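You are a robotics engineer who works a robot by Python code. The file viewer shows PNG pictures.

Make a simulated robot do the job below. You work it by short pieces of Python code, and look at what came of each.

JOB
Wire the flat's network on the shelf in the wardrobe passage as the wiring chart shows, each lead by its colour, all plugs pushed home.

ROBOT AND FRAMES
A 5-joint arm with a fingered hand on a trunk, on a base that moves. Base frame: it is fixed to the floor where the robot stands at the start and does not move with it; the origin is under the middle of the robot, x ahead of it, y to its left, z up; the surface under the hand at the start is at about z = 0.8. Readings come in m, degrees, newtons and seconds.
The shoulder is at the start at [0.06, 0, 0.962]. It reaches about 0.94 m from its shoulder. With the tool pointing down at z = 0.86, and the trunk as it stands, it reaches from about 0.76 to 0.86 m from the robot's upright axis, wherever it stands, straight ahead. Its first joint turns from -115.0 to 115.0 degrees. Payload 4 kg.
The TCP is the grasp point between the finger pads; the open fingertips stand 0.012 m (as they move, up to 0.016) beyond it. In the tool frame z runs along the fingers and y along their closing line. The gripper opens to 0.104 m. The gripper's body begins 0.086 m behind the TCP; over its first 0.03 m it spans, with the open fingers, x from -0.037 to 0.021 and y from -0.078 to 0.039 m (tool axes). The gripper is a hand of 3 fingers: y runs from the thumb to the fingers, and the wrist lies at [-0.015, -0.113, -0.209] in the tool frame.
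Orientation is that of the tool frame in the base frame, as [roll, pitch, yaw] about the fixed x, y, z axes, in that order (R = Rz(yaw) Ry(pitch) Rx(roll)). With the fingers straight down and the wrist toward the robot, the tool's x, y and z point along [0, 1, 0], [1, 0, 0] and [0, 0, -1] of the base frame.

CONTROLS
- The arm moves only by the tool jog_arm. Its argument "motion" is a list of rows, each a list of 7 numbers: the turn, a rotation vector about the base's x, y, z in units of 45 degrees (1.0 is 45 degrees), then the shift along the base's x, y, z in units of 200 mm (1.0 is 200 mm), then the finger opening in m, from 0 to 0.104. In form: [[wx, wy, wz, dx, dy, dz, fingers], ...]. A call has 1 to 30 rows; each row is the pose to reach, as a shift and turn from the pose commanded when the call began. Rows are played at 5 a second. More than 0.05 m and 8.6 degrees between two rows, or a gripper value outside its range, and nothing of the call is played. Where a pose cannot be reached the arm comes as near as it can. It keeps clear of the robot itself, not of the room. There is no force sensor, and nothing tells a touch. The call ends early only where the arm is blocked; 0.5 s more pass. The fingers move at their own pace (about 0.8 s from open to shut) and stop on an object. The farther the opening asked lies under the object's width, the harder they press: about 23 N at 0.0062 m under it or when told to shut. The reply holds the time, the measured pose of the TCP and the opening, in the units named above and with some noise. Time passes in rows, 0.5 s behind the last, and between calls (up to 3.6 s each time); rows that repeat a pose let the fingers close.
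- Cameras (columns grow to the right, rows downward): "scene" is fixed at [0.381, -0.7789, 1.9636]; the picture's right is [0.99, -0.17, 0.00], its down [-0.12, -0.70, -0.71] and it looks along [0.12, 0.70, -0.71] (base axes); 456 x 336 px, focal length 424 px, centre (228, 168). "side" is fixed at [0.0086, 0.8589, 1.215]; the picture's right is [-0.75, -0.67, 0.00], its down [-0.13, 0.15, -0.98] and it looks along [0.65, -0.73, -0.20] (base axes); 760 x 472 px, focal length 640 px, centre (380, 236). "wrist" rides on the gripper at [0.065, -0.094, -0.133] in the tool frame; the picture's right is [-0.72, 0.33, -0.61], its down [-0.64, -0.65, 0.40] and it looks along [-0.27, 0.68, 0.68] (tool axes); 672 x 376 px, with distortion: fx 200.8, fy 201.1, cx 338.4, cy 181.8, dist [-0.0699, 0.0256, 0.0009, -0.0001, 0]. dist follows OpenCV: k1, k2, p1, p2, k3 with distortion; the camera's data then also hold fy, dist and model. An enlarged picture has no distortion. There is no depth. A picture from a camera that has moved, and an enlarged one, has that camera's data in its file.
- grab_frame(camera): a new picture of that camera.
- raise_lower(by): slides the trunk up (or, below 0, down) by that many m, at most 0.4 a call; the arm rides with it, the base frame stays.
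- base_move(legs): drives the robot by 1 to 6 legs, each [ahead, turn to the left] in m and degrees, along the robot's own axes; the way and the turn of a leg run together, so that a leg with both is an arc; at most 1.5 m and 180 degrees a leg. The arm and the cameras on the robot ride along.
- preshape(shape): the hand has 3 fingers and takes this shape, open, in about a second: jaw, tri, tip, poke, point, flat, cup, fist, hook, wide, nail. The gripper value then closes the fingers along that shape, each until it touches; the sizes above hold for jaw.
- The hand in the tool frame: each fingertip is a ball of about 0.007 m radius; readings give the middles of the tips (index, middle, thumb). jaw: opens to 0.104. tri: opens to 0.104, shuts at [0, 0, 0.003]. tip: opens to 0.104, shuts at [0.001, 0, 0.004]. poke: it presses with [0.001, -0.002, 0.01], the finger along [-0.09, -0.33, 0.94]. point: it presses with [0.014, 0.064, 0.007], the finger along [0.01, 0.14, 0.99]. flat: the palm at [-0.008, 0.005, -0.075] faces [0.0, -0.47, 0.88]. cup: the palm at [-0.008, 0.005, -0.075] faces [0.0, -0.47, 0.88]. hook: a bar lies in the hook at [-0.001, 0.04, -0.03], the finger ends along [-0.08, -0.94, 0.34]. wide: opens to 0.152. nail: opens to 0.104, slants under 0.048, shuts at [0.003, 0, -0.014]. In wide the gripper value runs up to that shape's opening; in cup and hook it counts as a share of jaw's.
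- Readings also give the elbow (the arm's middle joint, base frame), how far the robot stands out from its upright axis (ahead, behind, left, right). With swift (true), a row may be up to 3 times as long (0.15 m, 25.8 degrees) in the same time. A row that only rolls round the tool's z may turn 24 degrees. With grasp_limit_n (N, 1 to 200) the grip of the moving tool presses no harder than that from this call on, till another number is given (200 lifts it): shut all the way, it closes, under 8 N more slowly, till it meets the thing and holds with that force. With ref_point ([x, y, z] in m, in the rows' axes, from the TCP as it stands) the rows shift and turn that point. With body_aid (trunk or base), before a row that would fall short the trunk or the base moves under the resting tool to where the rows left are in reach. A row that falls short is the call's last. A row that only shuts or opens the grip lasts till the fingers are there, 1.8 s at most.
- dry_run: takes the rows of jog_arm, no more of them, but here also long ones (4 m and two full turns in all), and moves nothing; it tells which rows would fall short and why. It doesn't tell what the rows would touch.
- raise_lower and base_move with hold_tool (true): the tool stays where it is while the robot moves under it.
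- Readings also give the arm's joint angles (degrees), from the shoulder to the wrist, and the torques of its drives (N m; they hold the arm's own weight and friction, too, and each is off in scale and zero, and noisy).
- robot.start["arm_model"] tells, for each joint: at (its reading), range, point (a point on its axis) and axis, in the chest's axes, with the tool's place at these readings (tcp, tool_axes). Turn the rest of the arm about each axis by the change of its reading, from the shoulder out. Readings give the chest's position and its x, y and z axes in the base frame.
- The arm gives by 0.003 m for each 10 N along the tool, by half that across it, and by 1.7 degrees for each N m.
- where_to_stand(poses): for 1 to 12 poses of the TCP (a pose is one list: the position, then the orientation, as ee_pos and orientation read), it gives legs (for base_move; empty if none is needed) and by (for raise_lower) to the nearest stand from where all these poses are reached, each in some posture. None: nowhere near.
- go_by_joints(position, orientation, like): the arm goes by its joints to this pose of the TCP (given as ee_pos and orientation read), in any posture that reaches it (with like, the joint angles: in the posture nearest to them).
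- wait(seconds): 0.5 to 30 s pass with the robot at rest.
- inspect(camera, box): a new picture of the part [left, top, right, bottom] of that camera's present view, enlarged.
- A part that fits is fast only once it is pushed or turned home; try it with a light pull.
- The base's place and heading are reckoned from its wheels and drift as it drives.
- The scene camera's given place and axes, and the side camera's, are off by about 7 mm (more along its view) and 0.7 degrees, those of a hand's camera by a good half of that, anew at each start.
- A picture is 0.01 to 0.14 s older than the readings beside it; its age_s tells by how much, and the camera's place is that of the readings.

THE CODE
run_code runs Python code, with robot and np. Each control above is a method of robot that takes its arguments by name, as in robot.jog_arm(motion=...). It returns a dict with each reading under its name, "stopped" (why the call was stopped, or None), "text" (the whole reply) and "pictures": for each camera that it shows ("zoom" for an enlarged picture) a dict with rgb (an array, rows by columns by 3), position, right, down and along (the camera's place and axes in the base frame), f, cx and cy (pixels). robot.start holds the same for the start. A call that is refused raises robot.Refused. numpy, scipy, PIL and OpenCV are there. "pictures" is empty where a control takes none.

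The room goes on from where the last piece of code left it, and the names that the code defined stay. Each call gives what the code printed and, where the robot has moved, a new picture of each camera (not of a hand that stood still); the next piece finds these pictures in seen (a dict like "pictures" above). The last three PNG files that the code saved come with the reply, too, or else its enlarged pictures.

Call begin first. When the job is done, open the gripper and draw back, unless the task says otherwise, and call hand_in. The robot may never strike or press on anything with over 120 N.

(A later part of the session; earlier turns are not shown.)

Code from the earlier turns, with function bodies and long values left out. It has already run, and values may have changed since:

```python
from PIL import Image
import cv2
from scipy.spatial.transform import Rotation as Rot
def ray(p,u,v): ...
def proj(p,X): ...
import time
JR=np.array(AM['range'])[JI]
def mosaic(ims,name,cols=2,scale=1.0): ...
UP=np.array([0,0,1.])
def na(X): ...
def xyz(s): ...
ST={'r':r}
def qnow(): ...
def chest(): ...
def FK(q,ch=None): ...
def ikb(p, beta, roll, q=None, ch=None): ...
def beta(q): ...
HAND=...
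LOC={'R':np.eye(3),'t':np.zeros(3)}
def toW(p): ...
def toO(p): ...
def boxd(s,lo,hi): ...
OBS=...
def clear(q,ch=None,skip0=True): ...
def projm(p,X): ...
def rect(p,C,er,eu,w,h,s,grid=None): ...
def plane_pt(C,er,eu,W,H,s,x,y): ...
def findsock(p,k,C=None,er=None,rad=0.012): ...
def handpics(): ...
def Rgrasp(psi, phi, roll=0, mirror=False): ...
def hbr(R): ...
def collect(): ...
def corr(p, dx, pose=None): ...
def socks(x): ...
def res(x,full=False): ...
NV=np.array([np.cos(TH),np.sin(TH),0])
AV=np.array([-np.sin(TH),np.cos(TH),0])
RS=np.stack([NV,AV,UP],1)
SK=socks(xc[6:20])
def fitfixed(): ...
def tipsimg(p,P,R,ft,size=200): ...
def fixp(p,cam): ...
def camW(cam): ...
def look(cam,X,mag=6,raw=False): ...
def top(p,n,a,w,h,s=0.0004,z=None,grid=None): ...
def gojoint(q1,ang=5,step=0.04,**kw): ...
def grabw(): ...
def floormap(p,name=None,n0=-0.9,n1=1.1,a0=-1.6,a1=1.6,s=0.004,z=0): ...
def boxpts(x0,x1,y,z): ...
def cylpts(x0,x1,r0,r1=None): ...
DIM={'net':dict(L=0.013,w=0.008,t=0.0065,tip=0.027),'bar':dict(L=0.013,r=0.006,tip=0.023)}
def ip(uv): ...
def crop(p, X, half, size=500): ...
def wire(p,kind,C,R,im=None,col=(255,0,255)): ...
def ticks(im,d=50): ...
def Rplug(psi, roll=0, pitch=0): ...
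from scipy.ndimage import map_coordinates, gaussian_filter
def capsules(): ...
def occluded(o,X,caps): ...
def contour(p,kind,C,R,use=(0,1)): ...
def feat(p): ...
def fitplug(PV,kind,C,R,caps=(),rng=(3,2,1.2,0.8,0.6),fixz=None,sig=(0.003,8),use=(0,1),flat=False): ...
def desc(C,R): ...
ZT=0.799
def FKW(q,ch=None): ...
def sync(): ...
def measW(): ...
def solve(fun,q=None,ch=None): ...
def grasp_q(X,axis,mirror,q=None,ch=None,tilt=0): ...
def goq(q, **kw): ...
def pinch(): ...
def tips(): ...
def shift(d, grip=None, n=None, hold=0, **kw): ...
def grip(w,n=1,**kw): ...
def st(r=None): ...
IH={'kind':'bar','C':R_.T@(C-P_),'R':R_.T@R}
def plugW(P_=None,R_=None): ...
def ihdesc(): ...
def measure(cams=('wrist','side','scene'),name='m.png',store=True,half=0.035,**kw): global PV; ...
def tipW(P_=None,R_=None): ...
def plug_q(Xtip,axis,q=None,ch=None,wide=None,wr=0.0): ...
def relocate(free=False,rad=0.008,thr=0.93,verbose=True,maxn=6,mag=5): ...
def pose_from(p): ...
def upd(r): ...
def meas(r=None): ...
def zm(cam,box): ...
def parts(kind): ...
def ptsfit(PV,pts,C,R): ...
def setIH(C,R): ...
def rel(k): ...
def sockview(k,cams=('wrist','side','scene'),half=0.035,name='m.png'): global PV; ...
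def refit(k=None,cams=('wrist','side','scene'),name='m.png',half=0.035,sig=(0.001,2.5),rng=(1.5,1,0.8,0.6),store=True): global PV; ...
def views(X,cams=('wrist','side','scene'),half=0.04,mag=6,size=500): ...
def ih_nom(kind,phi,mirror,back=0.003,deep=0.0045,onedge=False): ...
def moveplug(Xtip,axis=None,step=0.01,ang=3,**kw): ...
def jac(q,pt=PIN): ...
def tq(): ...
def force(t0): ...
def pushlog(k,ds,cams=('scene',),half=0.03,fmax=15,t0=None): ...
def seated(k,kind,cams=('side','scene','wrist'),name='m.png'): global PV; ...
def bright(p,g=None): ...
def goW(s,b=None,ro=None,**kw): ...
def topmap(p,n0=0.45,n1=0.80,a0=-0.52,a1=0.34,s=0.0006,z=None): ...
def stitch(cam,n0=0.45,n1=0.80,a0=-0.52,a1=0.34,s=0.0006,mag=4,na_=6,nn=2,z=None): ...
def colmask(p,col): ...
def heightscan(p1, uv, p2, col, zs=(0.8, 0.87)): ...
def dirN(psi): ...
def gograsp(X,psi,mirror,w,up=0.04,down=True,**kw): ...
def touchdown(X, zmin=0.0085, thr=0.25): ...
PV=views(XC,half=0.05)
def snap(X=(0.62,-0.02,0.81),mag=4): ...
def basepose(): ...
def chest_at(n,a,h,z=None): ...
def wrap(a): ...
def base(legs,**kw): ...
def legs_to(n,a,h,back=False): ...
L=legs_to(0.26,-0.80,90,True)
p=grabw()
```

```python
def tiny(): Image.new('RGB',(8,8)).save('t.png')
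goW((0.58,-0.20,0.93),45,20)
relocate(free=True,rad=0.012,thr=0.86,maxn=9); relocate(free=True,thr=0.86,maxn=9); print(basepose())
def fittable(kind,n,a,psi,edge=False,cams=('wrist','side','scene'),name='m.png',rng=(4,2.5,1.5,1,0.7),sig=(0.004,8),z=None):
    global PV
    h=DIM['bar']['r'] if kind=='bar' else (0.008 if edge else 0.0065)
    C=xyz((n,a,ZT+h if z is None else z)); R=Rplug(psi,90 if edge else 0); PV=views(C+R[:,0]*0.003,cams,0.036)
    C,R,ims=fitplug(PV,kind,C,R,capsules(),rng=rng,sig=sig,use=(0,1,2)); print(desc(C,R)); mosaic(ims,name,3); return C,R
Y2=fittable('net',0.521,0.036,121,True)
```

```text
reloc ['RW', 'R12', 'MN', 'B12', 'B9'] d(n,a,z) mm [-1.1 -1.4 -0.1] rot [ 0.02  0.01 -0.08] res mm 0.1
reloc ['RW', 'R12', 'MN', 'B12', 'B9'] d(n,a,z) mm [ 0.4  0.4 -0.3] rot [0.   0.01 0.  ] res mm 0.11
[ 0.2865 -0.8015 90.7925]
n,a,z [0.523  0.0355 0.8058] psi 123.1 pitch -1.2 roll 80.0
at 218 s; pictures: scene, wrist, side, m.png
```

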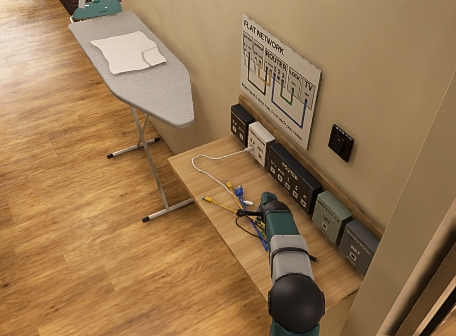

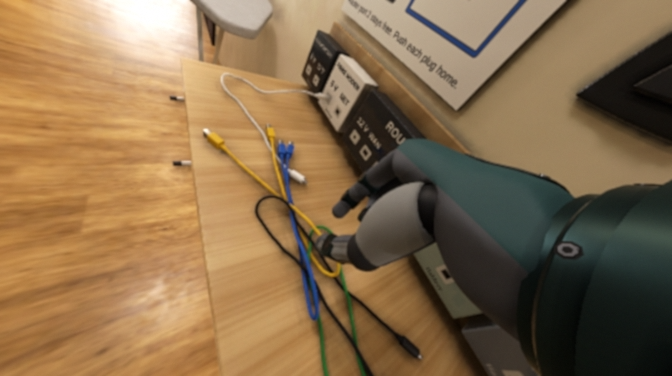

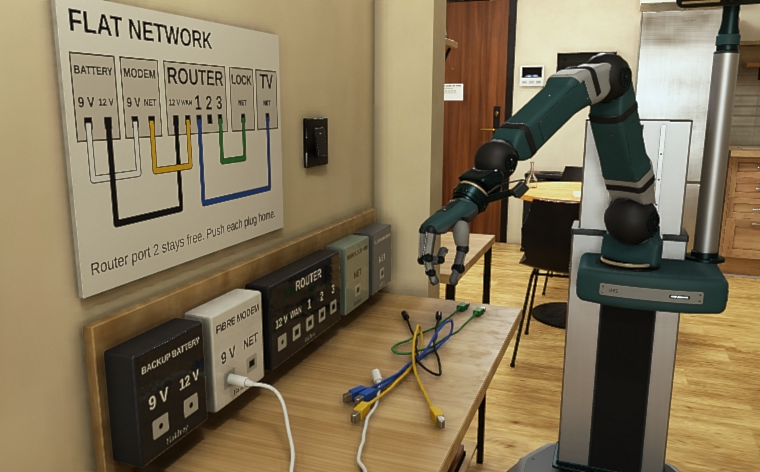

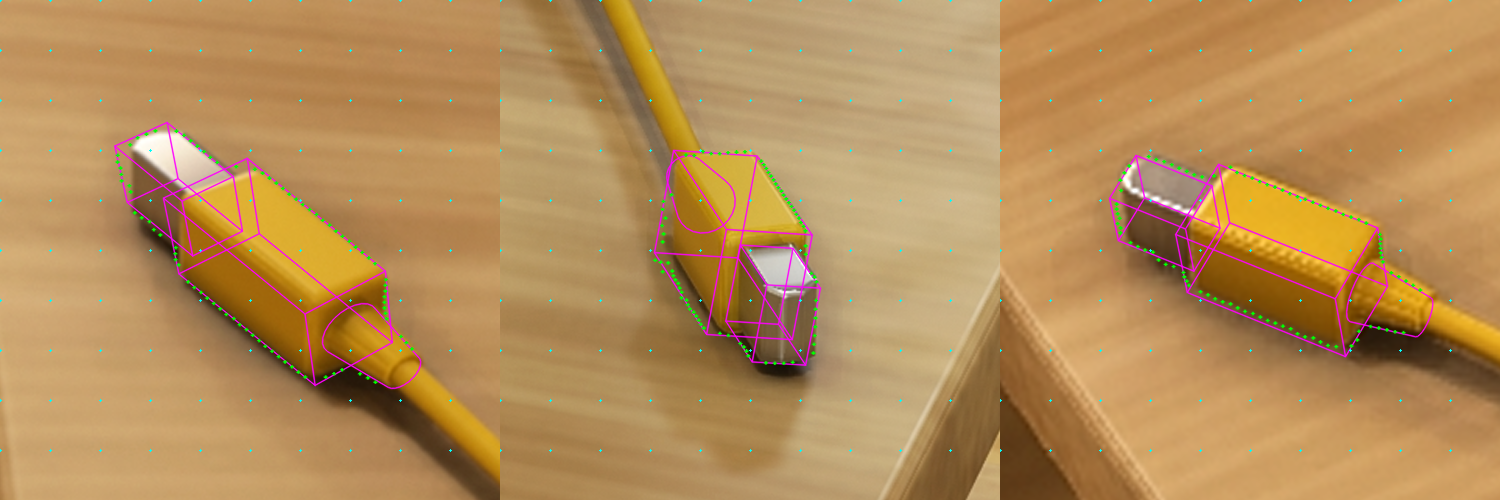

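```python
def rbox(x0,x1,y,z,r):
    out=[]
    for x,dr in((x0,0.6*r),(x0+0.7*r,0),(x1-0.7*r,0),(x1,0.6*r)):
        for sy in(1,-1):
            for sz in(1,-1):
                for t in(0,30,60,90): out.append([x,sy*(y-r+(r-dr)*np.cos(np.radians(t))),sz*(z-r+(r-dr)*np.sin(np.radians(t)))])
    return np.array(out)
DIM['net']=dict(L=0.013,w=0.008,t=0.006,tip=0.026,nw=0.0058,nt=0.0038,r=0.0015)
_PC={}
def parts(kind):
    d=DIM[kind]; key=(kind,)+tuple(d.values())
    if key not in _PC:
        if kind=='net': _PC[key]=[rbox(-d['L'],d['L'],d['w'],d['t'],d['r']),np.r_[boxpts(d['L'],d['tip']-0.002,d['nw'],d['nt']),boxpts(d['tip']-0.001,d['tip'],d['nw']-0.0012,d['nt']-0.002)],cylpts(-0.0228,-d['L'],0.003,0.0045)]
        else: _PC[key]=[cylpts(-d['L'],d['L'],d['r']),np.r_[cylpts(d['L'],d['tip']-0.002,0.00275),cylpts(d['tip']-0.0005,d['tip'],0.0017,0.0005)],cylpts(-0.0228,-d['L'],0.003,0.0045)]
    return _PC[key]
_wire=wire
def wire(p,kind,C,R,im=None,col=(255,0,255)):
    im=_wire(p,kind,C,R,im,col)
    if kind=='net':
        d=DIM[kind]
        for P in (boxpts(-d['L'],d['L'],d['w']-0.0004,d['t']-0.0004),boxpts(d['L'],d['tip']-0.002,d['nw'],d['nt'])):
            c=R.T@(p['position']-C); uv=proj(p,C+P@R.T).T
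            for i in range(4):
                if P[i,1]*c[1]>0 and P[i,2]*c[2]>0: cv2.line(im,ip(uv[i]),ip(uv[i+4]),(0,255,255),1,cv2.LINE_AA,4)
    return im
FW={'i':0.8}
def feat(p):
    im=gaussian_filter(np.asarray(p['rgb']).astype(np.float32),(1.2,1.2,0))+12; s=im.sum(2)
    return np.stack([(im[...,0]-im[...,2])/s*6,(im[...,1]*2-im[...,0]-im[...,2])/s*5,np.log(s)*FW['i']],-1)
FW['i']=0.3
C=Y2[0].copy(); C[2]=ZT+0.008
C,R,ims=fitplug(PV,'net',C,Rplug(123,90),(),rng=(1.5,1,0.7,0.6),flat=True,use=(0,1,2)); print(desc(C,R))
C2,R2,ims2=fitplug(PV,'net',C,R,(),rng=(1,0.7,0.6),use=(0,1,2)); print(desc(C2,R2))
mosaic(ims,'m.png',3)
```

```text
n,a,z [0.523  0.0343 0.8071] psi 121.9 pitch -0.0 roll 90.0
n,a,z [0.523  0.0343 0.8071] psi 122.0 pitch -0.3 roll 88.8
at 218 s; pictures: m.png
```

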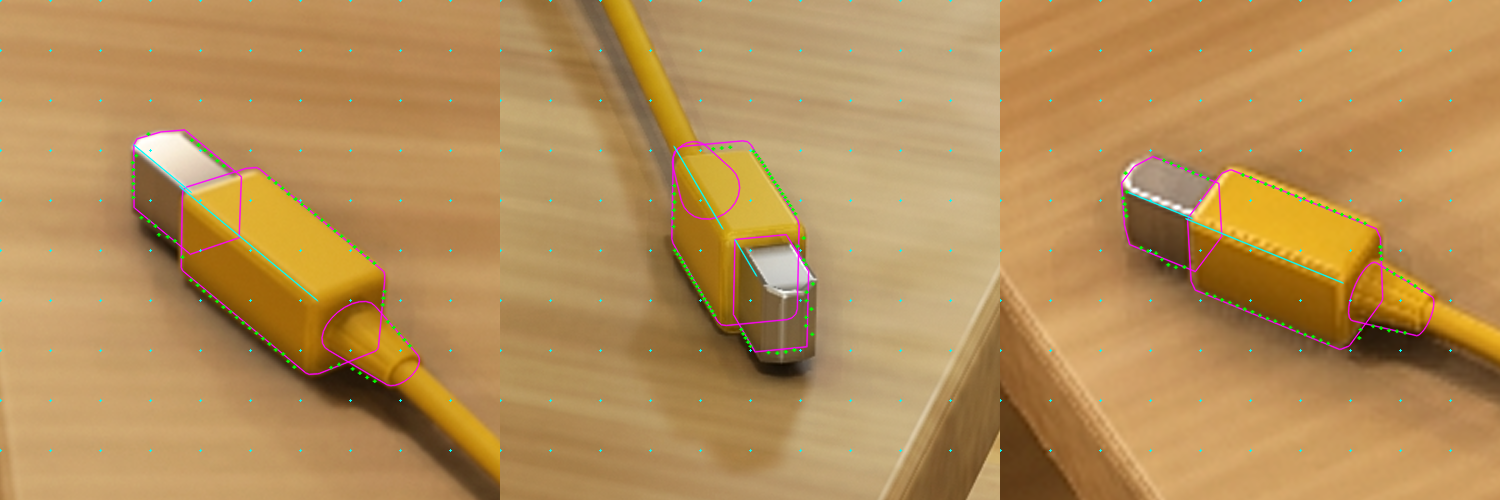

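```python
DIM['net']['tip']=0.0267
C,R=Y2=(C,R); XG=C-R[:,0]*0.003; XG[2]=ZT+0.009
gograsp(XG,122,False,0.028,up=0.07); relocate(thr=0.86)
Y2=fittable('net',*na(C)[:2],122,True,cams=('wrist','scene'),rng=(2,1,0.7),sig=(0.002,2)); print(na(pinch()),tips())
```

```text
q [20.7 57.3 62.2 10.7 50.6] phi 36.2 err 0.00 (np.float64(0.0243), 'h3', 'shelf')
reloc ['RW', 'R12', 'MN', 'B12', 'B9'] d(n,a,z) mm [-0.5  0.7 -0.5] rot [-0.17 -0.05  0.07] res mm 0.05
n,a,z [0.5226 0.031  0.8097] psi 122.7 pitch 0.2 roll 91.7
[0.524  0.0337 0.8197] [[0.5419 0.0451 0.8202]
 [0.5058 0.0216 0.821 ]]
at 221 s; pictures: scene, wrist, side, m.png
```

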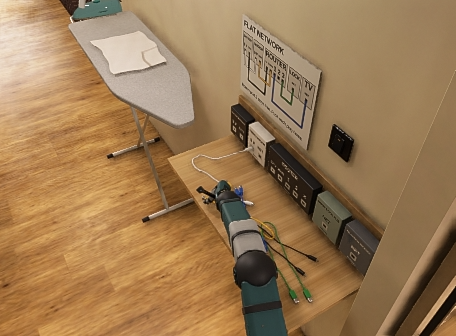

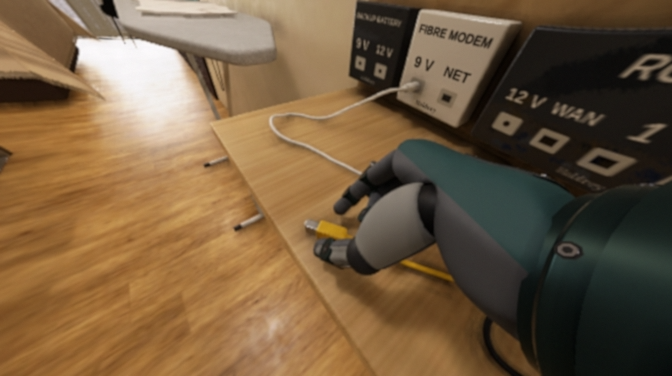

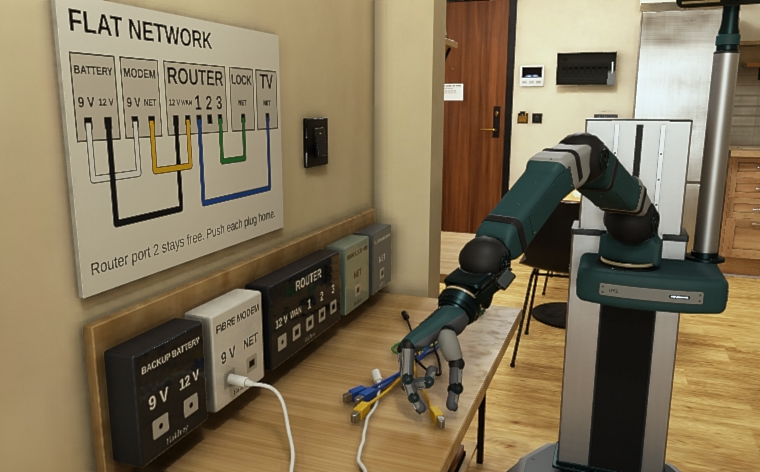

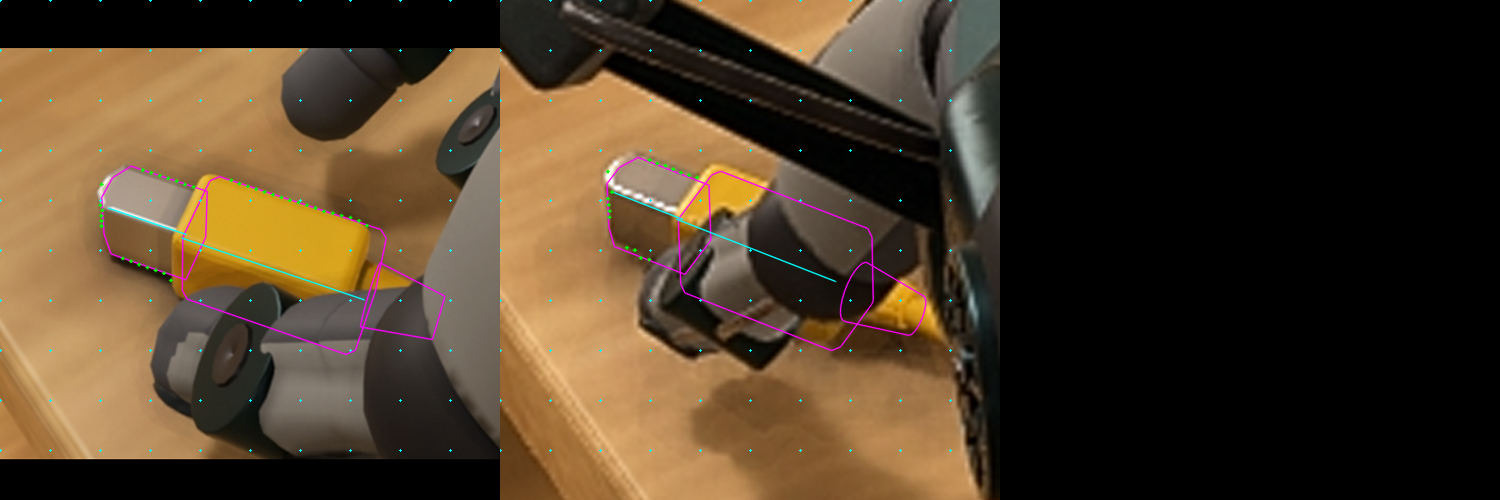

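```python
def closeon(kind,C,R,force=20,lift=0.03,w=0.016):
    IH['kind']=kind; setIH(C,R)
    grip(w,2); grip(0.0,grasp_limit_n=force); st()
    shift(UP*lift,n=max(3,int(lift/0.007))); st()
touchdown(XG); shift(UP*0.0008)
closeon('net',C,R); relocate(thr=0.86); refit(sig=(0.002,4),rng=(2.5,1.5,1,0.7))
```

```text
down at [0.5242 0.0328 0.8076] F [-0.1  1.1 -2.4]
n,a,z [0.523  0.0343 0.8071] psi 121.9 pitch -0.0 roll 90.0 | in hand: C [1.1 0.3 6.3] phi 36.2 skew 0.1
pinch [0.5237 0.0324 0.8078] w 0.0113 tips [[7.8, 9.5, 3.6], [-2.6, -9.3, 1.7]] tq [  0.09 -15.64  -8.    -0.66  -0.03] 
pinch [0.5236 0.0324 0.8375] w 0.0112 tips [[1.4, 10.9, 2.8], [4.2, -9.7, 2.0]] tq [ -0.45 -15.7   -9.65  -0.93  -0.03] 
reloc ['MN', 'B12', 'B9'] d(n,a,z) mm [ 0.8 -1.2  1.2] rot [ 0.09 -0.02  0.02] res mm 0.04
n,a,z [0.524  0.0328 0.837 ] psi 118.9 pitch 3.4 roll 95.1 | in hand: C [0.3 0.5 6.6] phi 39.8 skew 3.2
at 228 s; pictures: scene, wrist, side, m.png
```

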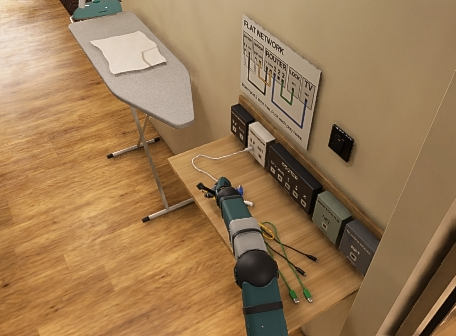

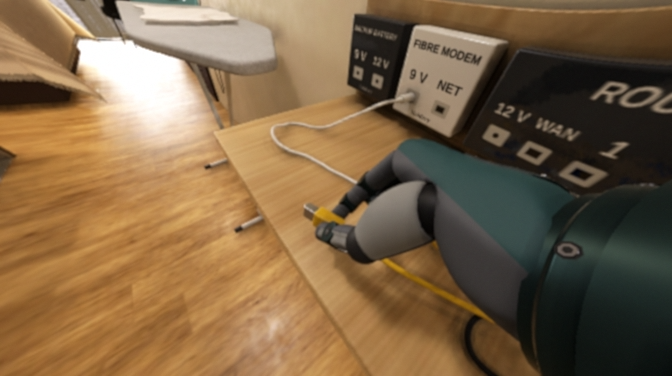

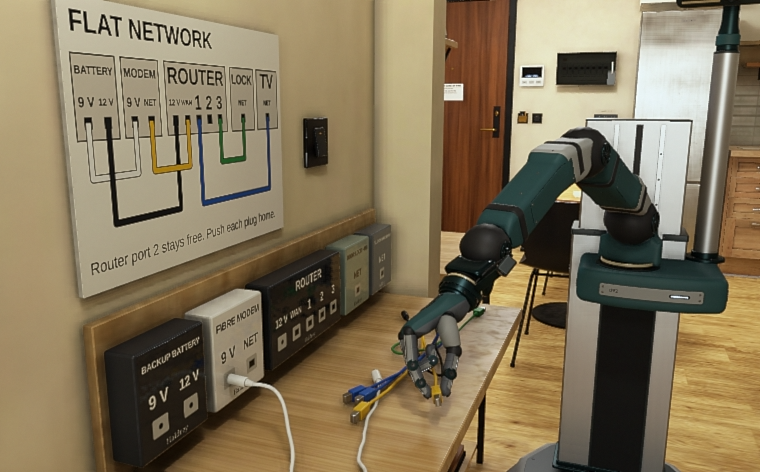

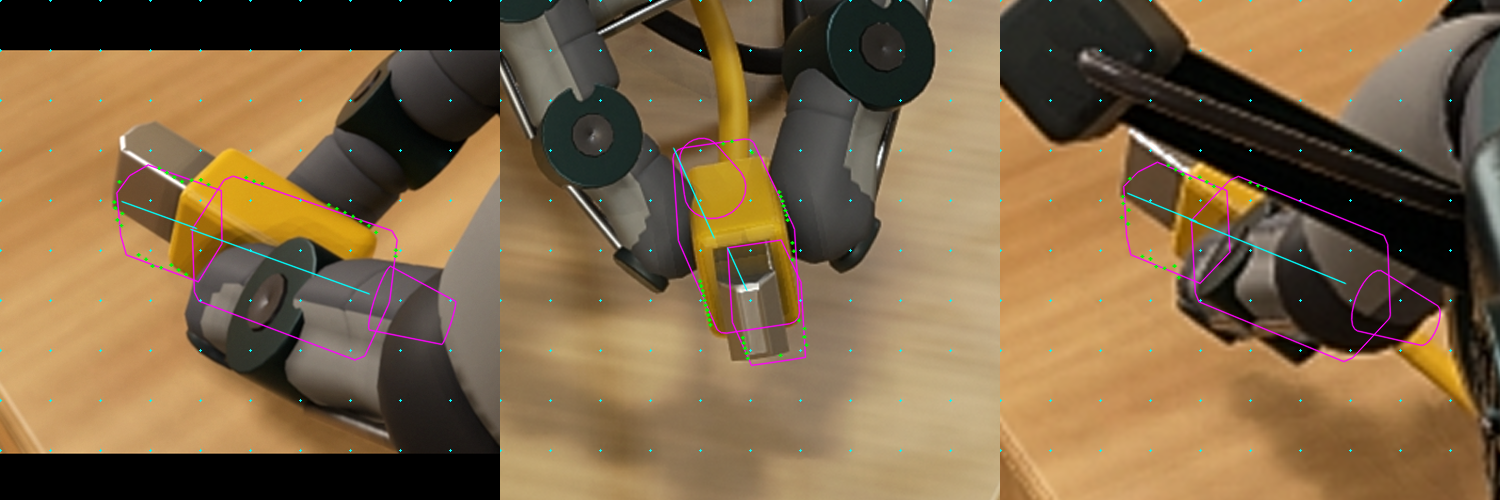

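```python
def score(PV,F,kind,C,R,caps):
    tot=0;n=0
    for p,f in zip(PV,F):
        c=contour(p,kind,C,R,(0,1,2)); X=C+c[:,:3]@R.T; uv=proj(p,X).T; H,W=f.shape[:2]
        ok=~occluded(p['position'],X,caps)&(uv[:,0]>8)&(uv[:,0]<W-8)&(uv[:,1]>8)&(uv[:,1]<H-8); c=c[ok];uv=uv[ok]-0.5
        if not len(c): continue
        k=p['f']/((C-p['position'])@p['along'])/1000*0.5
        a_=uv+c[:,3:5]*k; b_=uv-c[:,3:5]*k
        g=np.linalg.norm(np.stack([map_coordinates(f[...,i],[a_[:,1],a_[:,0]],order=1)-map_coordinates(f[...,i],[b_[:,1],b_[:,0]],order=1) for i in range(3)],-1),axis=1)
        tot+=np.sqrt(np.minimum(g,1)).sum(); n+=len(g)
    return tot/(n+10)
def multifit(PV,kind,C,R,caps,spread=(0.0015,8),N=14,seed=0,**kw):
    F=[feat(p) for p in PV]; rs=np.random.RandomState(seed); best=None
    global feat
    for i in range(N):
        C1=C+(rs.randn(3)*spread[0] if i else 0); R1=R@Rot.from_rotvec(rs.randn(3)*[0.4,1,1]*spread[1]*(i>0),degrees=True).as_matrix()
        C1,R1,ims=fitplug(PV,kind,C1,R1,caps,rng=(2.5,1.5,1,0.7),sig=(0.003,8),use=(0,1,2)); s=score(PV,F,kind,C1,R1,caps)
        if best is None or s>best[0]: best=(s,C1,R1,ims)
        if i==N//2: C,R=best[1:3]; spread=(spread[0]/2,spread[1]/2)
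    print('score %.2f'%best[0]); return best[1:]
```

```text
at 228 s; pictures: none, as the robot has not moved
```

```python
def score(PV,F,kind,C,R,caps):
    tot=0;n=0
    for p,f in zip(PV,F):
        c=contour(p,kind,C,R,(0,1,2)); X=C+c[:,:3]@R.T; uv=proj(p,X).T; H,W=f.shape[:2]
        ok=~occluded(p['position'],X,caps)&(uv[:,0]>8)&(uv[:,0]<W-8)&(uv[:,1]>8)&(uv[:,1]<H-8); c=c[ok];uv=uv[ok]-0.5
        if not len(c): continue
        k=p['f']/((C-p['position'])@p['along'])/1000*0.5
        a_=uv+c[:,3:5]*k; b_=uv-c[:,3:5]*k
        g=np.linalg.norm(np.stack([map_coordinates(f[...,i],[a_[:,1],a_[:,0]],order=1)-map_coordinates(f[...,i],[b_[:,1],b_[:,0]],order=1) for i in range(3)],-1),axis=1)
        tot+=np.sqrt(np.minimum(g,1)).sum(); n+=len(g)
    return tot/(n+10)
def multifit(PV,kind,C,R,caps,spread=(0.0015,8),N=14,seed=0,**kw):
    F=[feat(p) for p in PV]; rs=np.random.RandomState(seed); best=None
    for i in range(N):
        C1=C+(rs.randn(3)*spread[0] if i else 0); R1=R@Rot.from_rotvec(rs.randn(3)*[0.4,1,1]*spread[1]*(i>0),degrees=True).as_matrix()
        C1,R1,ims=fitplug(PV,kind,C1,R1,caps,rng=(2.5,1.5,1,0.7),sig=(0.003,8),use=(0,1,2)); s=score(PV,F,kind,C1,R1,caps)
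        if best is None or s>best[0]: best=(s,C1,R1,ims)
        if i==N//2: C,R=best[1:3]; spread=(spread[0]/2,spread[1]/2)
    print('score %.2f'%best[0]); return best[1:]
t=time.time(); C,R,ims=multifit(PV,'net',*plugW(),capsules()); setIH(C,R); mosaic(ims,'m.png',3); print(time.time()-t)
```

```text
score 0.66
n,a,z [0.5231 0.0347 0.8391] psi 110.7 pitch -5.4 roll 95.7 | in hand: C [3.2 0.8 6.2] phi 30.9 skew 11.3
5.633386135101318
at 228 s; pictures: m.png
```

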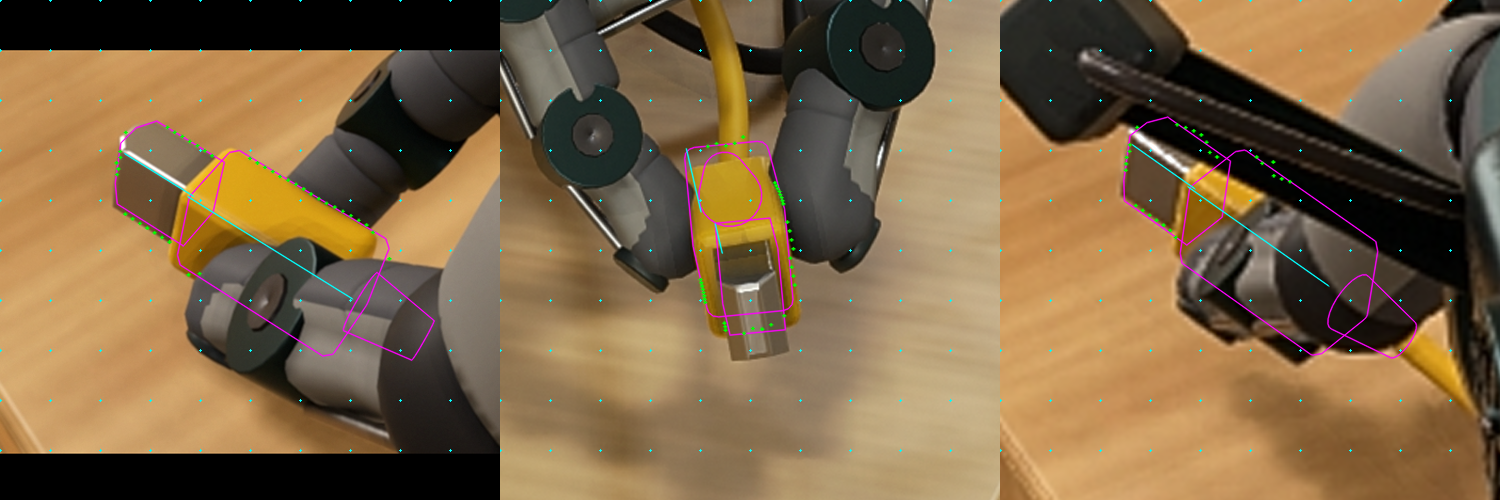

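```python
def insq(k,q=(35,55,60,15,165),ch=None,depth=0.0,wr=0.3):
    q,e=plug_q(SK[k]+NV*depth,NV,q,ch,AV,wr); P_,R_=FKW(q,ch); C,R=plugW(P_,R_); eu=Rot.from_matrix(RS.T@R).as_euler('xyz',degrees=True)
    return q,np.round([wrap(2*eu[0])/2,eu[1],eu[2]],1),np.linalg.norm(e[:3])
ih_=dict(IH); 
for a_ in (-0.85,-0.80,-0.75,-0.70):
    ch=chest_at(0.2865,a_,90.8); q,eu,e=insq('RW',ch=ch,depth=0.013); print(a_,q.round(1),'roll,pitch,yaw',eu,round(e,2),clear(q,ch))
goW((0.56,0.01,0.89),None,75); goW((0.63,-0.02,0.91),35,120); st()
mosaic([look('side',xyz((0.62,-0.15,0.84)),4)],'m.png',1)
```

```text
-0.85 [ 32.8  63.   55.7  -0.1 172. ] roll,pitch,yaw [8.2 1.1 3.6] 0.23 (np.float64(0.0024), 'h4', 'shelf')
-0.8 [ 34.6  55.   71.   -6.6 171. ] roll,pitch,yaw [7.1 0.9 2.3] 0.15 (np.float64(0.0037), 'h4', 'shelf')
-0.75 [ 36.7  48.4  82.6  -9.7 168.8] roll,pitch,yaw [4.4 0.5 1.3] 0.09 (np.float64(0.0068), 'h4', 'shelf')
-0.7 [ 39.   42.6  92.3 -11.2 166.2] roll,pitch,yaw [1.3 0.1 0.3] 0.02 (np.float64(0.0105), 'h4', 'shelf')
pinch [ 0.6294 -0.0166  0.9072] w 0.0128 tips [[3.9, 10.3, 2.2], [0.6, -11.1, 1.4]] tq [  0.01 -15.03  -9.63  -0.95  -0.12]
at 233 s; pictures: scene, wrist, side, m.png
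```

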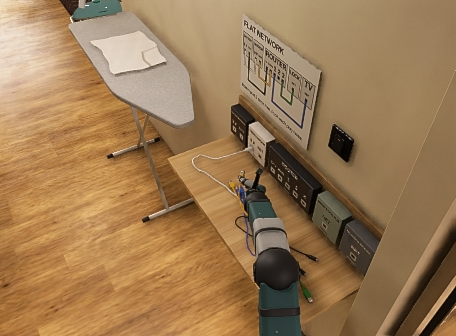

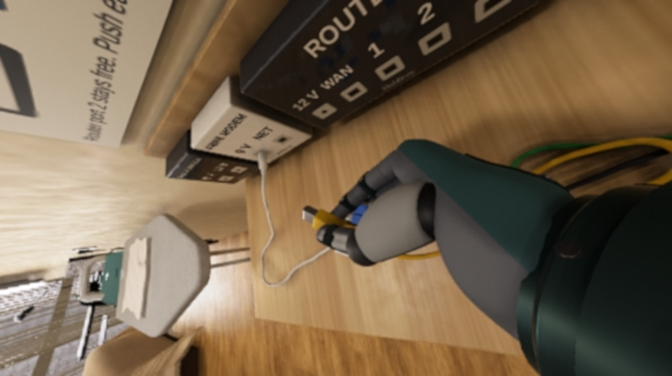

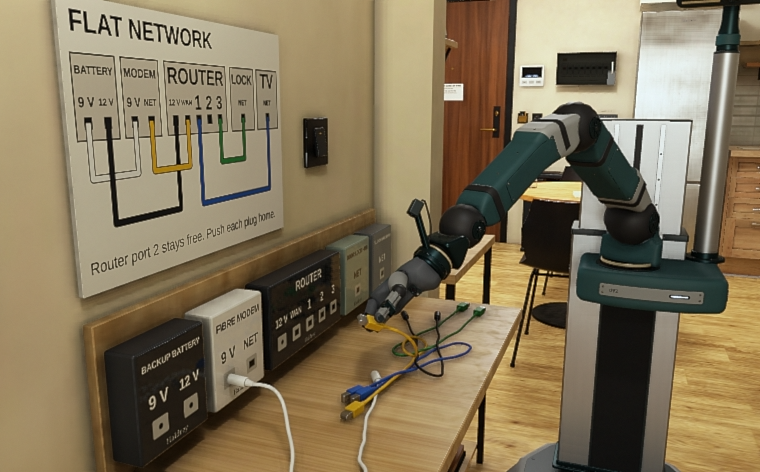

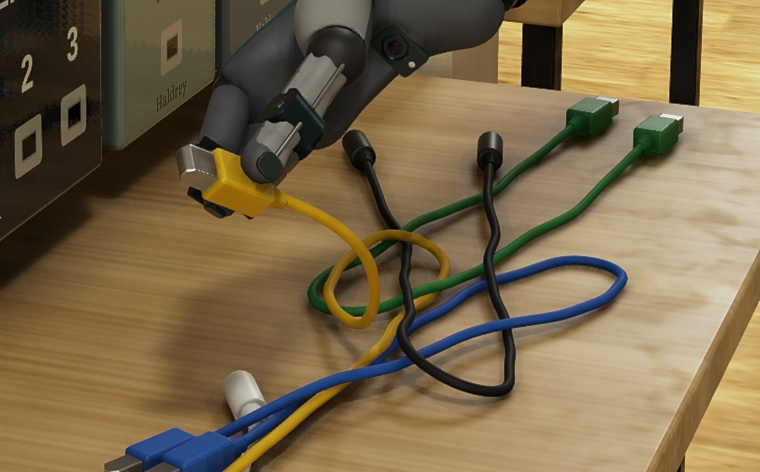

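```python
def mrefit(k=None,cams=('wrist','side'),name='m.png',half=0.035,**kw):
    global PV
    C,R=plugW(); PV=views(C+R[:,0]*0.004,cams,half); C,R=plugW()
    C,R,ims=multifit(PV,IH['kind'],C,R,capsules(),**kw); setIH(C,R)
    if k:
        for p,im in zip(PV,ims): cv2.drawMarker(im,tuple(int(v) for v in proj(p,SK[k])),(255,0,0),cv2.MARKER_CROSS,12,1)
        rel(k)
    mosaic(ims,name,len(ims))
goW((0.70,-0.045,0.885),33,165); st(); relocate(thr=0.86); mrefit('RW')
```

```text
pinch [ 0.699  -0.0404  0.8866] w 0.0123 tips [[0.8, 11.4, 3.1], [1.1, -11.4, 2.4]] tq [ -0.24 -14.94  -9.2   -0.93  -0.13] 
reloc ['R2', 'R1', 'RW', 'R12', 'MN'] d(n,a,z) mm [ 0.6  0.6 -2.1] rot [ 0.07  0.08 -0.04] res mm 0.06
score 0.73
n,a,z [ 0.702  -0.0379  0.8841] psi 13.0 pitch -12.0 roll 173.4 | in hand: C [1.4 0.8 7.1] phi 34.3 skew -0.3
tip-socket mm [-47.3  14.3  25.9] psi 13.0 pitch -12.0 roll 173.4 w 0.0123 tq [ -0.24 -14.94  -9.2   -0.93  -0.13] tips [[0.8, 11.4, 3.1], [1.1, -11.4, 2.4]]
at 236 s; pictures: scene, wrist, side, m.png
```

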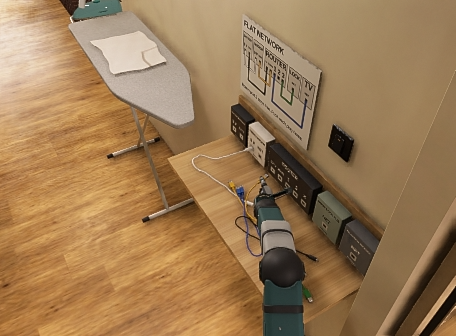

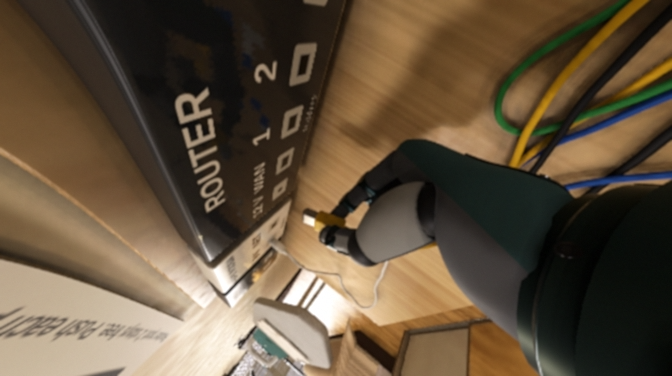

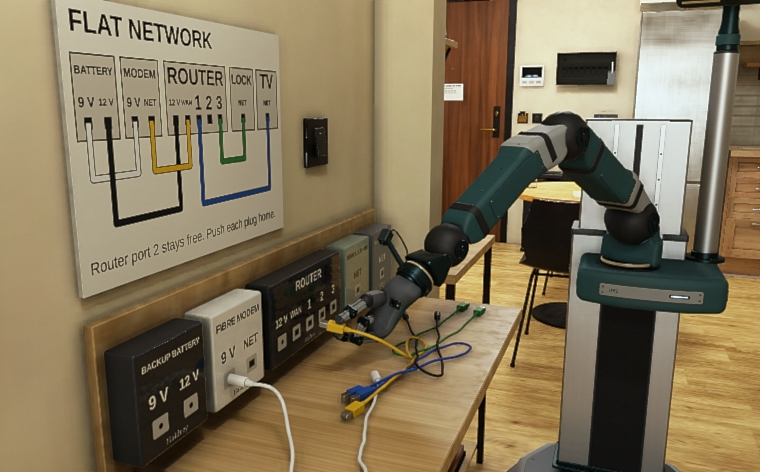

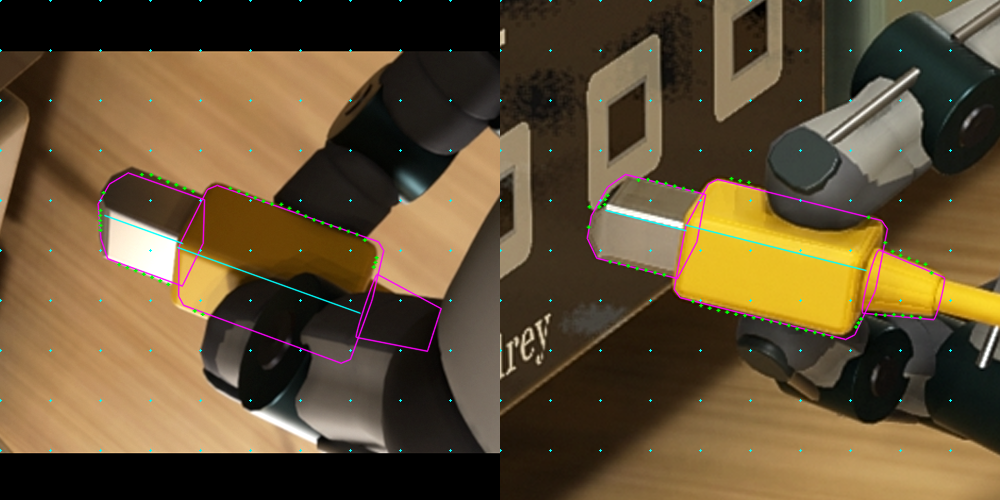

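```python
ims=[]
for i in range(6):
    upd(robot.wait(seconds=1)); st(); C,R=plugW(); p=views(C+R[:,0]*0.004,('side',),0.03,size=250)[0]; ims.append(wire(p,'net',C,R))
mosaic(ims,'m.png',6)
for a_ in (-0.85,-0.80,-0.77,-0.74,-0.70):
    ch=chest_at(0.2865,a_,90.8); q,eu,e=insq('RW',ch=ch,depth=0.013); print(a_,q.round(1),'roll,pitch,yaw',eu,round(e,2),clear(q,ch))
```

```text
pinch [ 0.6997 -0.04    0.8846] w 0.0123 tips [[0.8, 11.4, 3.1], [1.1, -11.4, 2.4]] tq [  0.06 -15.17  -9.28  -1.04  -0.12] 
pinch [ 0.6997 -0.04    0.8846] w 0.0123 tips [[0.8, 11.4, 3.1], [1.1, -11.4, 2.4]] tq [ -0.2  -15.03  -8.88  -1.01  -0.11] 
pinch [ 0.6997 -0.04    0.8846] w 0.0123 tips [[0.8, 11.4, 3.1], [1.1, -11.4, 2.4]] tq [ -0.4  -15.09  -8.6   -1.04  -0.09] 
pinch [ 0.6997 -0.04    0.8846] w 0.0123 tips [[0.8, 11.4, 3.1], [1.1, -11.4, 2.4]] tq [ -0.06 -15.25  -8.97  -1.01  -0.1 ] 
pinch [ 0.6997 -0.04    0.8846] w 0.0123 tips [[0.8, 11.4, 3.1], [1.1, -11.4, 2.4]] tq [ -0.4  -15.21  -8.84  -1.11  -0.11] 
pinch [ 0.6997 -0.04    0.8846] w 0.0123 tips [[0.8, 11.4, 3.1], [1.1, -11.4, 2.4]] tq [ -0.22 -15.31  -8.78  -1.02  -0.09] 
-0.85 [ 32.9  66.2  40.1  27.1 172. ] roll,pitch,yaw [-11.   -1.4   7.5] 0.47 (np.float64(0.0085), 'h8', 'dev')
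-0.8 [ 34.7  55.5  60.6  17.4 172. ] roll,pitch,yaw [-11.   -1.3   5.8] 0.38 (np.float64(0.0115), 'h8', 'dev')
-0.77 [ 35.8  50.8  69.5  13.3 172. ] roll,pitch,yaw [-11.1  -1.3   4.6] 0.31 (np.float64(0.0135), 'h8', 'dev')
-0.74 [ 37.   46.7  77.1   9.8 172. ] roll,pitch,yaw [-11.1  -1.3   3.4] 0.24 (np.float64(0.0157), 'h8', 'dev')
-0.7 [ 38.8  41.9  86.    5.8 172. ] roll,pitch,yaw [-11.2  -1.2   1.7] 0.12 (np.float64(0.019), 'h8', 'dev')
at 242 s; pictures: scene, wrist, side, m.png
```

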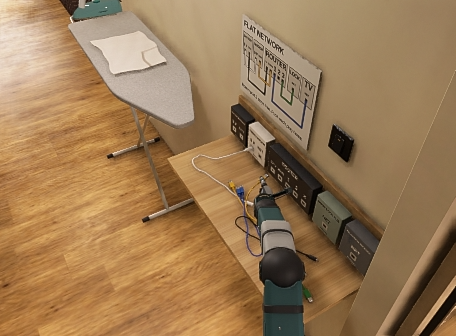

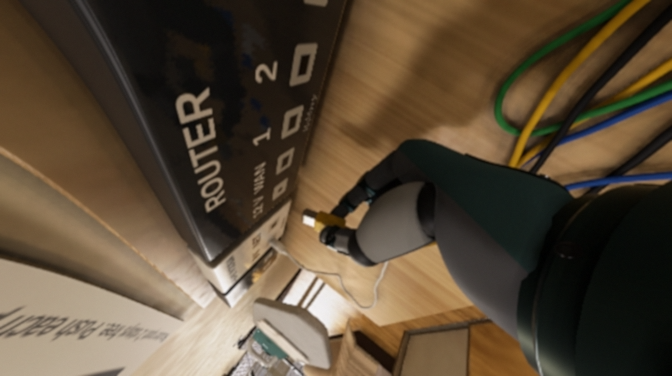

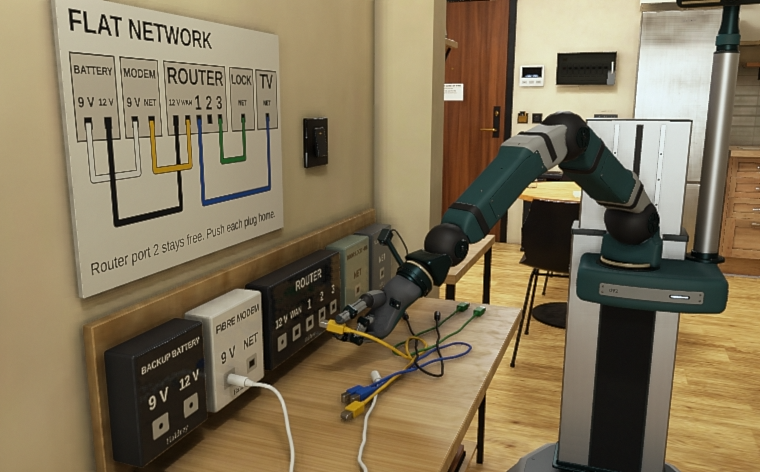

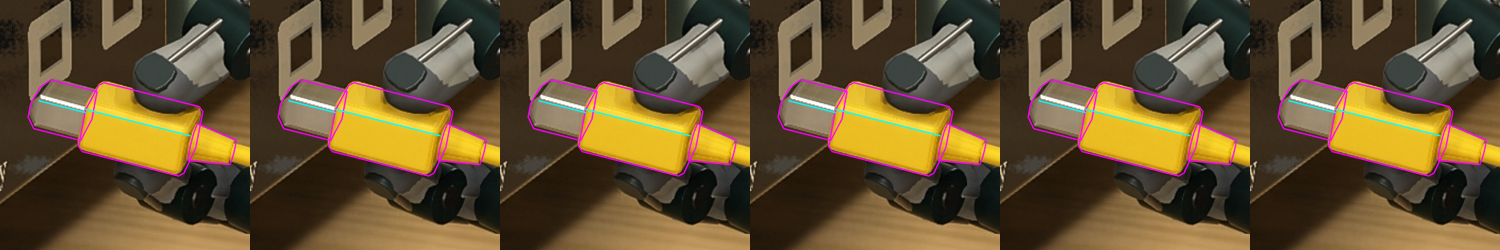

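```python
p=camW('side'); bp=basepose()
def ona(r,a): o,d=r; return na(o+d*(a-o@AV)/(d@AV))
for uv,da in [((577,290),0.10),((577,290),0.0),((727,300),0.12),((567,300),-0.06),((567,300),-0.2),((700,320),-0.06)]: print(uv,da,ona(ray(p,*uv),bp[1]+da)-[bp[0],bp[1],0])
for a_ in (-0.80,-0.74,-0.70,-0.66):
    ch=chest_at(0.2865,a_,90.8); q,eu,e=insq('RW',ch=ch,depth=0.0,wr=1); print(a_,q.round(1),'roll,pitch,yaw',eu,round(e,2),clear(q,ch))
mosaic([zm('side',[500,220,760,380])],'m.png',1,0.8)
```

```text
(577, 290) 0.1 [0.1026 0.1    0.7917]
(577, 290) 0.0 [ 0.1078 -0.      0.7635]
(727, 300) 0.12 [-0.2049  0.12    0.8073]
(567, 300) -0.06 [ 0.1342 -0.06    0.7171]
(567, 300) -0.2 [ 0.1434 -0.2     0.675 ]
(700, 320) -0.06 [-0.1796 -0.06    0.701 ]
-0.8 [ 33.9  53.5  70.2   1.6 172. ] roll,pitch,yaw [-4.6 -6.6  6.1] 0.4 (np.float64(0.0071), 'h4', 'shelf')
-0.74 [ 36.3  45.8  84.8  -5.2 172. ] roll,pitch,yaw [-4.8 -6.4  3.7] 0.26 (np.float64(0.0076), 'h4', 'shelf')
-0.7 [ 38.   41.5  93.   -8.8 172. ] roll,pitch,yaw [-4.9 -6.3  2. ] 0.15 (np.float64(0.0079), 'h4', 'shelf')
-0.66 [ 39.9  37.5 100.4 -12.1 172. ] roll,pitch,yaw [-5.1 -6.2  0.2] 0.01 (np.float64(0.0082), 'h4', 'shelf')
at 242 s; pictures: m.png
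```

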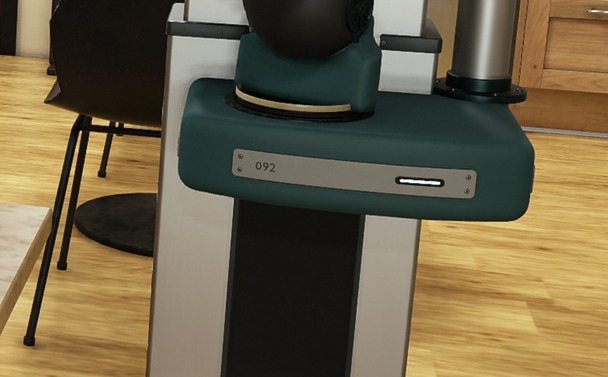

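```python
shift(xyz((-0.015,-0.06,0.015))); base([[0.13,0]]); shift(xyz((0.005,-0.07,-0.01)))
relocate(free=True,rad=0.012,thr=0.86,maxn=9); print(basepose())
def moveins(k,depth,wr=1.0,off=(0,0),step=0.01,ang=3,**kw):
    sync(); X=SK[k]+NV*depth+AV*off[0]+UP*off[1]; qe,e=plug_q(X,NV,None,None,AV,wr)
    qe,_=solve(lambda p,R:np.r_[(tipW(p,R)-X)*1000,Rot.from_matrix(R@FKW(qe)[1].T).as_rotvec()*5],qe)
    r=goq(qe,step=step,ang=ang,**kw); sync(); return r
moveins('RW',-0.02); relocate(thr=0.86); mrefit('RW',spread=(0.001,3),N=6)
```

```text
base [ 0.288 -0.67  90.707] dt 1.5  []
reloc ['R2', 'R1', 'RW', 'R12', 'MN'] d(n,a,z) mm [-0.8 -1.   1.3] rot [-0.01 -0.02  0.12] res mm 0.06
[ 0.2874 -0.6718 90.8346]
reloc ['R2', 'R1', 'RW', 'R12', 'MN'] d(n,a,z) mm [-1.3  0.7 -1. ] rot [-0.02  0.   -0.06] res mm 0.07
score 0.74
n,a,z [ 0.7312 -0.0456  0.8602] psi 3.6 pitch -4.8 roll 172.6 | in hand: C [2.4 0.7 7.2] phi 36.2 skew 1.0
tip-socket mm [-16.9   2.4  -1.4] psi 3.6 pitch -4.8 roll 172.6 w 0.0119 tq [  0.05 -13.06  -7.86  -0.93  -0.14] tips [[0.8, 11.4, 3.1], [1.2, -11.3, 1.9]]
at 247 s; pictures: scene, wrist, side, m.png
```

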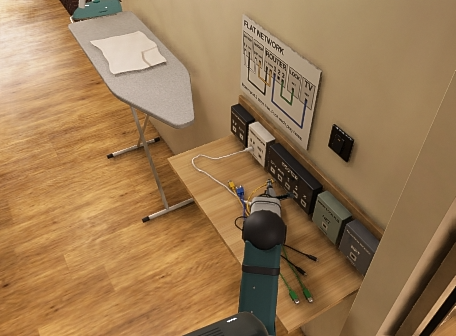

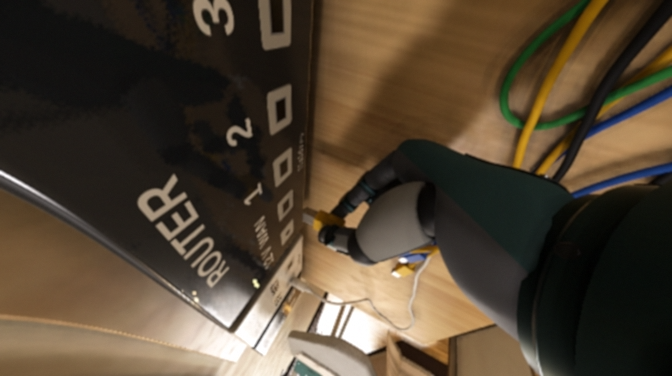

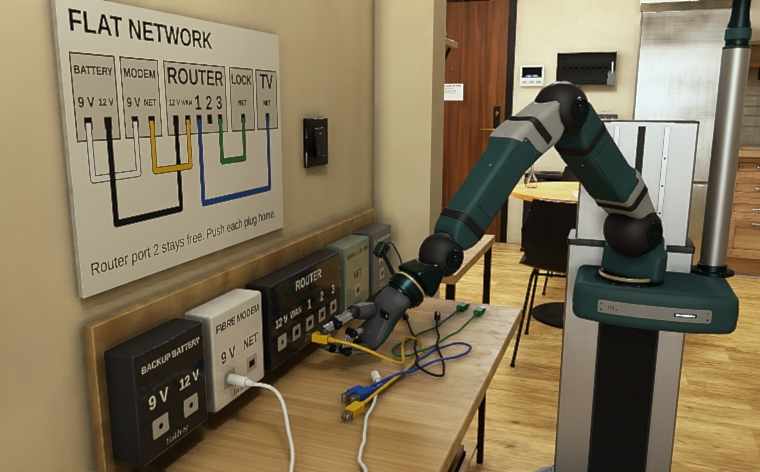

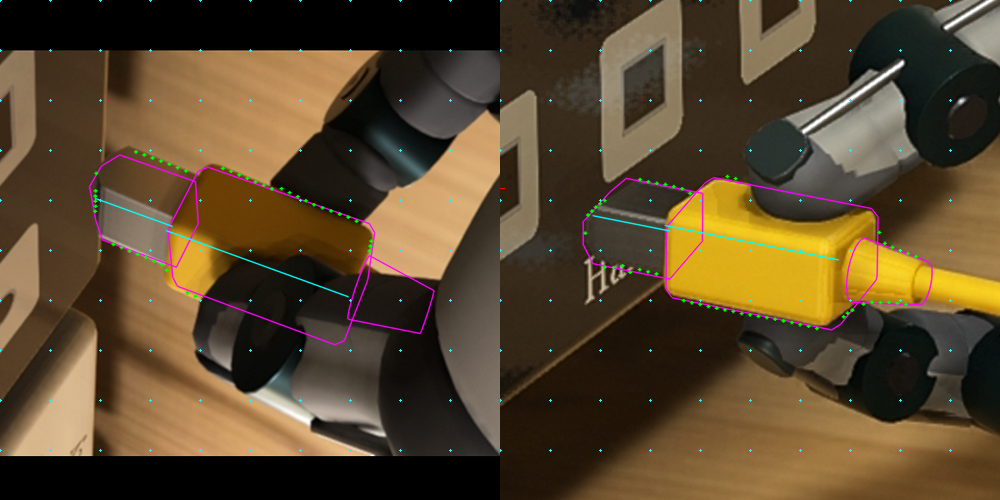

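```python
q,eu,e=insq('RW',qnow(),depth=0.016,wr=1); P_,R_=FKW(q); print(eu,[(i,np.round(na(P_+R_@h[:3]),3).tolist(),round(min(boxd(na(P_+R_@h[:3]),*OBS[o]) for o in OBS)-h[3],3)) for i,h in enumerate(HAND)])
moveins('RW',-0.003,hold=1); relocate(thr=0.86); refit('RW',cams=('wrist','side'),sig=(0.0007,1.5),rng=(1.2,0.8,0.6))
```

```text
[-5.5 -6.5  1.3] [(0, [0.76, -0.049, 0.861], np.float64(0.008)), (1, [0.742, -0.081, 0.829], np.float64(0.018)), (2, [0.725, -0.092, 0.897], np.float64(0.037)), (3, [0.724, -0.072, 0.842], np.float64(0.034)), (4, [0.714, -0.122, 0.826], np.float64(0.003)), (5, [0.695, -0.137, 0.884], np.float64(0.051)), (6, [0.659, -0.157, 0.91], np.float64(0.071)), (7, [0.613, -0.213, 0.958], np.float64(0.109)), (8, [0.723, -0.196, 0.953], np.float64(0.022))]
Traceback (most recent call last):
  File "code69", line 3, in <module>
    moveins('RW',-0.003,hold=1); relocate(thr=0.86); refit('RW',cams=('wrist','side'),sig=(0.0007,1.5),rng=(1.2,0.8,0.6))
    ~~~~~~~^^^^^^^^^^^^^^^^^^^^
  File "code68", line 7, in moveins
    r=goq(qe,step=step,ang=ang,**kw); sync(); return r
  File "code22", line 20, in goq
    q_=qnow(); return playq(path(FK(q)[0],beta(q),q[4],kw.pop('step',0.025),kw.pop('ang',5),q_),**kw)
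                            ~~~~^^^^^^^^^^^^^^^^^^^^^^^^^^^^^^^^^^^^^^^^^^^^^^^^^^^^^^^^^^^^^^^
  File "code10", line 40, in path
    if e>1e-4 or abs(qq[3])>115 or abs(qq[4])>172: raise Exception('path unreachable %s %s'%(qq,e))
                                                   ^^^^^^^^^^^^^^^^^^^^^^^^^^^^^^^^^^^^^^^^^^^^^^^^
Exception: path unreachable [ 38.5881  38.0988 100.5354 -14.369  172.05  ] 4.2653375747600084e-15
at 247 s; pictures: none, as the robot has not moved
```

```python
def path(p1,b1,r1,step=0.025,ang=5,q=None):
    q=qnow() if q is None else q
    p0=FK(q)[0]; b0=beta(q); r0=q[4]
    qe,e=ikb(p1,b1,r1,q)
    if e>1e-4: raise Exception('unreachable %s %s'%(qe,e))
    n=int(max(1,np.ceil(np.linalg.norm(p1-p0)/step),np.ceil(np.sqrt((b1-b0)**2+(abs(r1-r0)+abs(qe[0]-q[0]))**2)/ang)))
    qs=[q]
    for k in range(1,n+1):
        t=k/n; qq,e=ikb(p0+(p1-p0)*t,b0+(b1-b0)*t,r0+(r1-r0)*t,qs[-1])
        if e>1e-4 or abs(qq[3])>115 or abs(qq[4])>172.6: raise Exception('path unreachable %s %s'%(qq,e))
        qs.append(qq)
    return qs
JR[4]=[-171.6,171.6]
moveins('RW',-0.003,hold=1,mincl=0.001); relocate(thr=0.86); refit('RW',cams=('wrist','side'),sig=(0.0007,1.5),rng=(1.2,0.8,0.6))
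```

```text
reloc ['R2', 'R1', 'R12', 'MN'] d(n,a,z) mm [ 0.8 -1.3  0.9] rot [-0.08 -0.04  0.03] res mm 0.11
n,a,z [ 0.745  -0.0476  0.8617] psi 1.9 pitch -7.3 roll 175.7 | in hand: C [2.5 0.7 7.4] phi 35.4 skew 0.5
tip-socket mm [-3.3 -0.3  1.3] psi 1.9 pitch -7.3 roll 175.7 w 0.0119 tq [ -0.61 -12.72  -7.61  -1.04  -0.09] tips [[0.8, 11.4, 3.1], [1.2, -11.3, 1.9]]
at 248 s; pictures: scene, wrist, side, m.png
```

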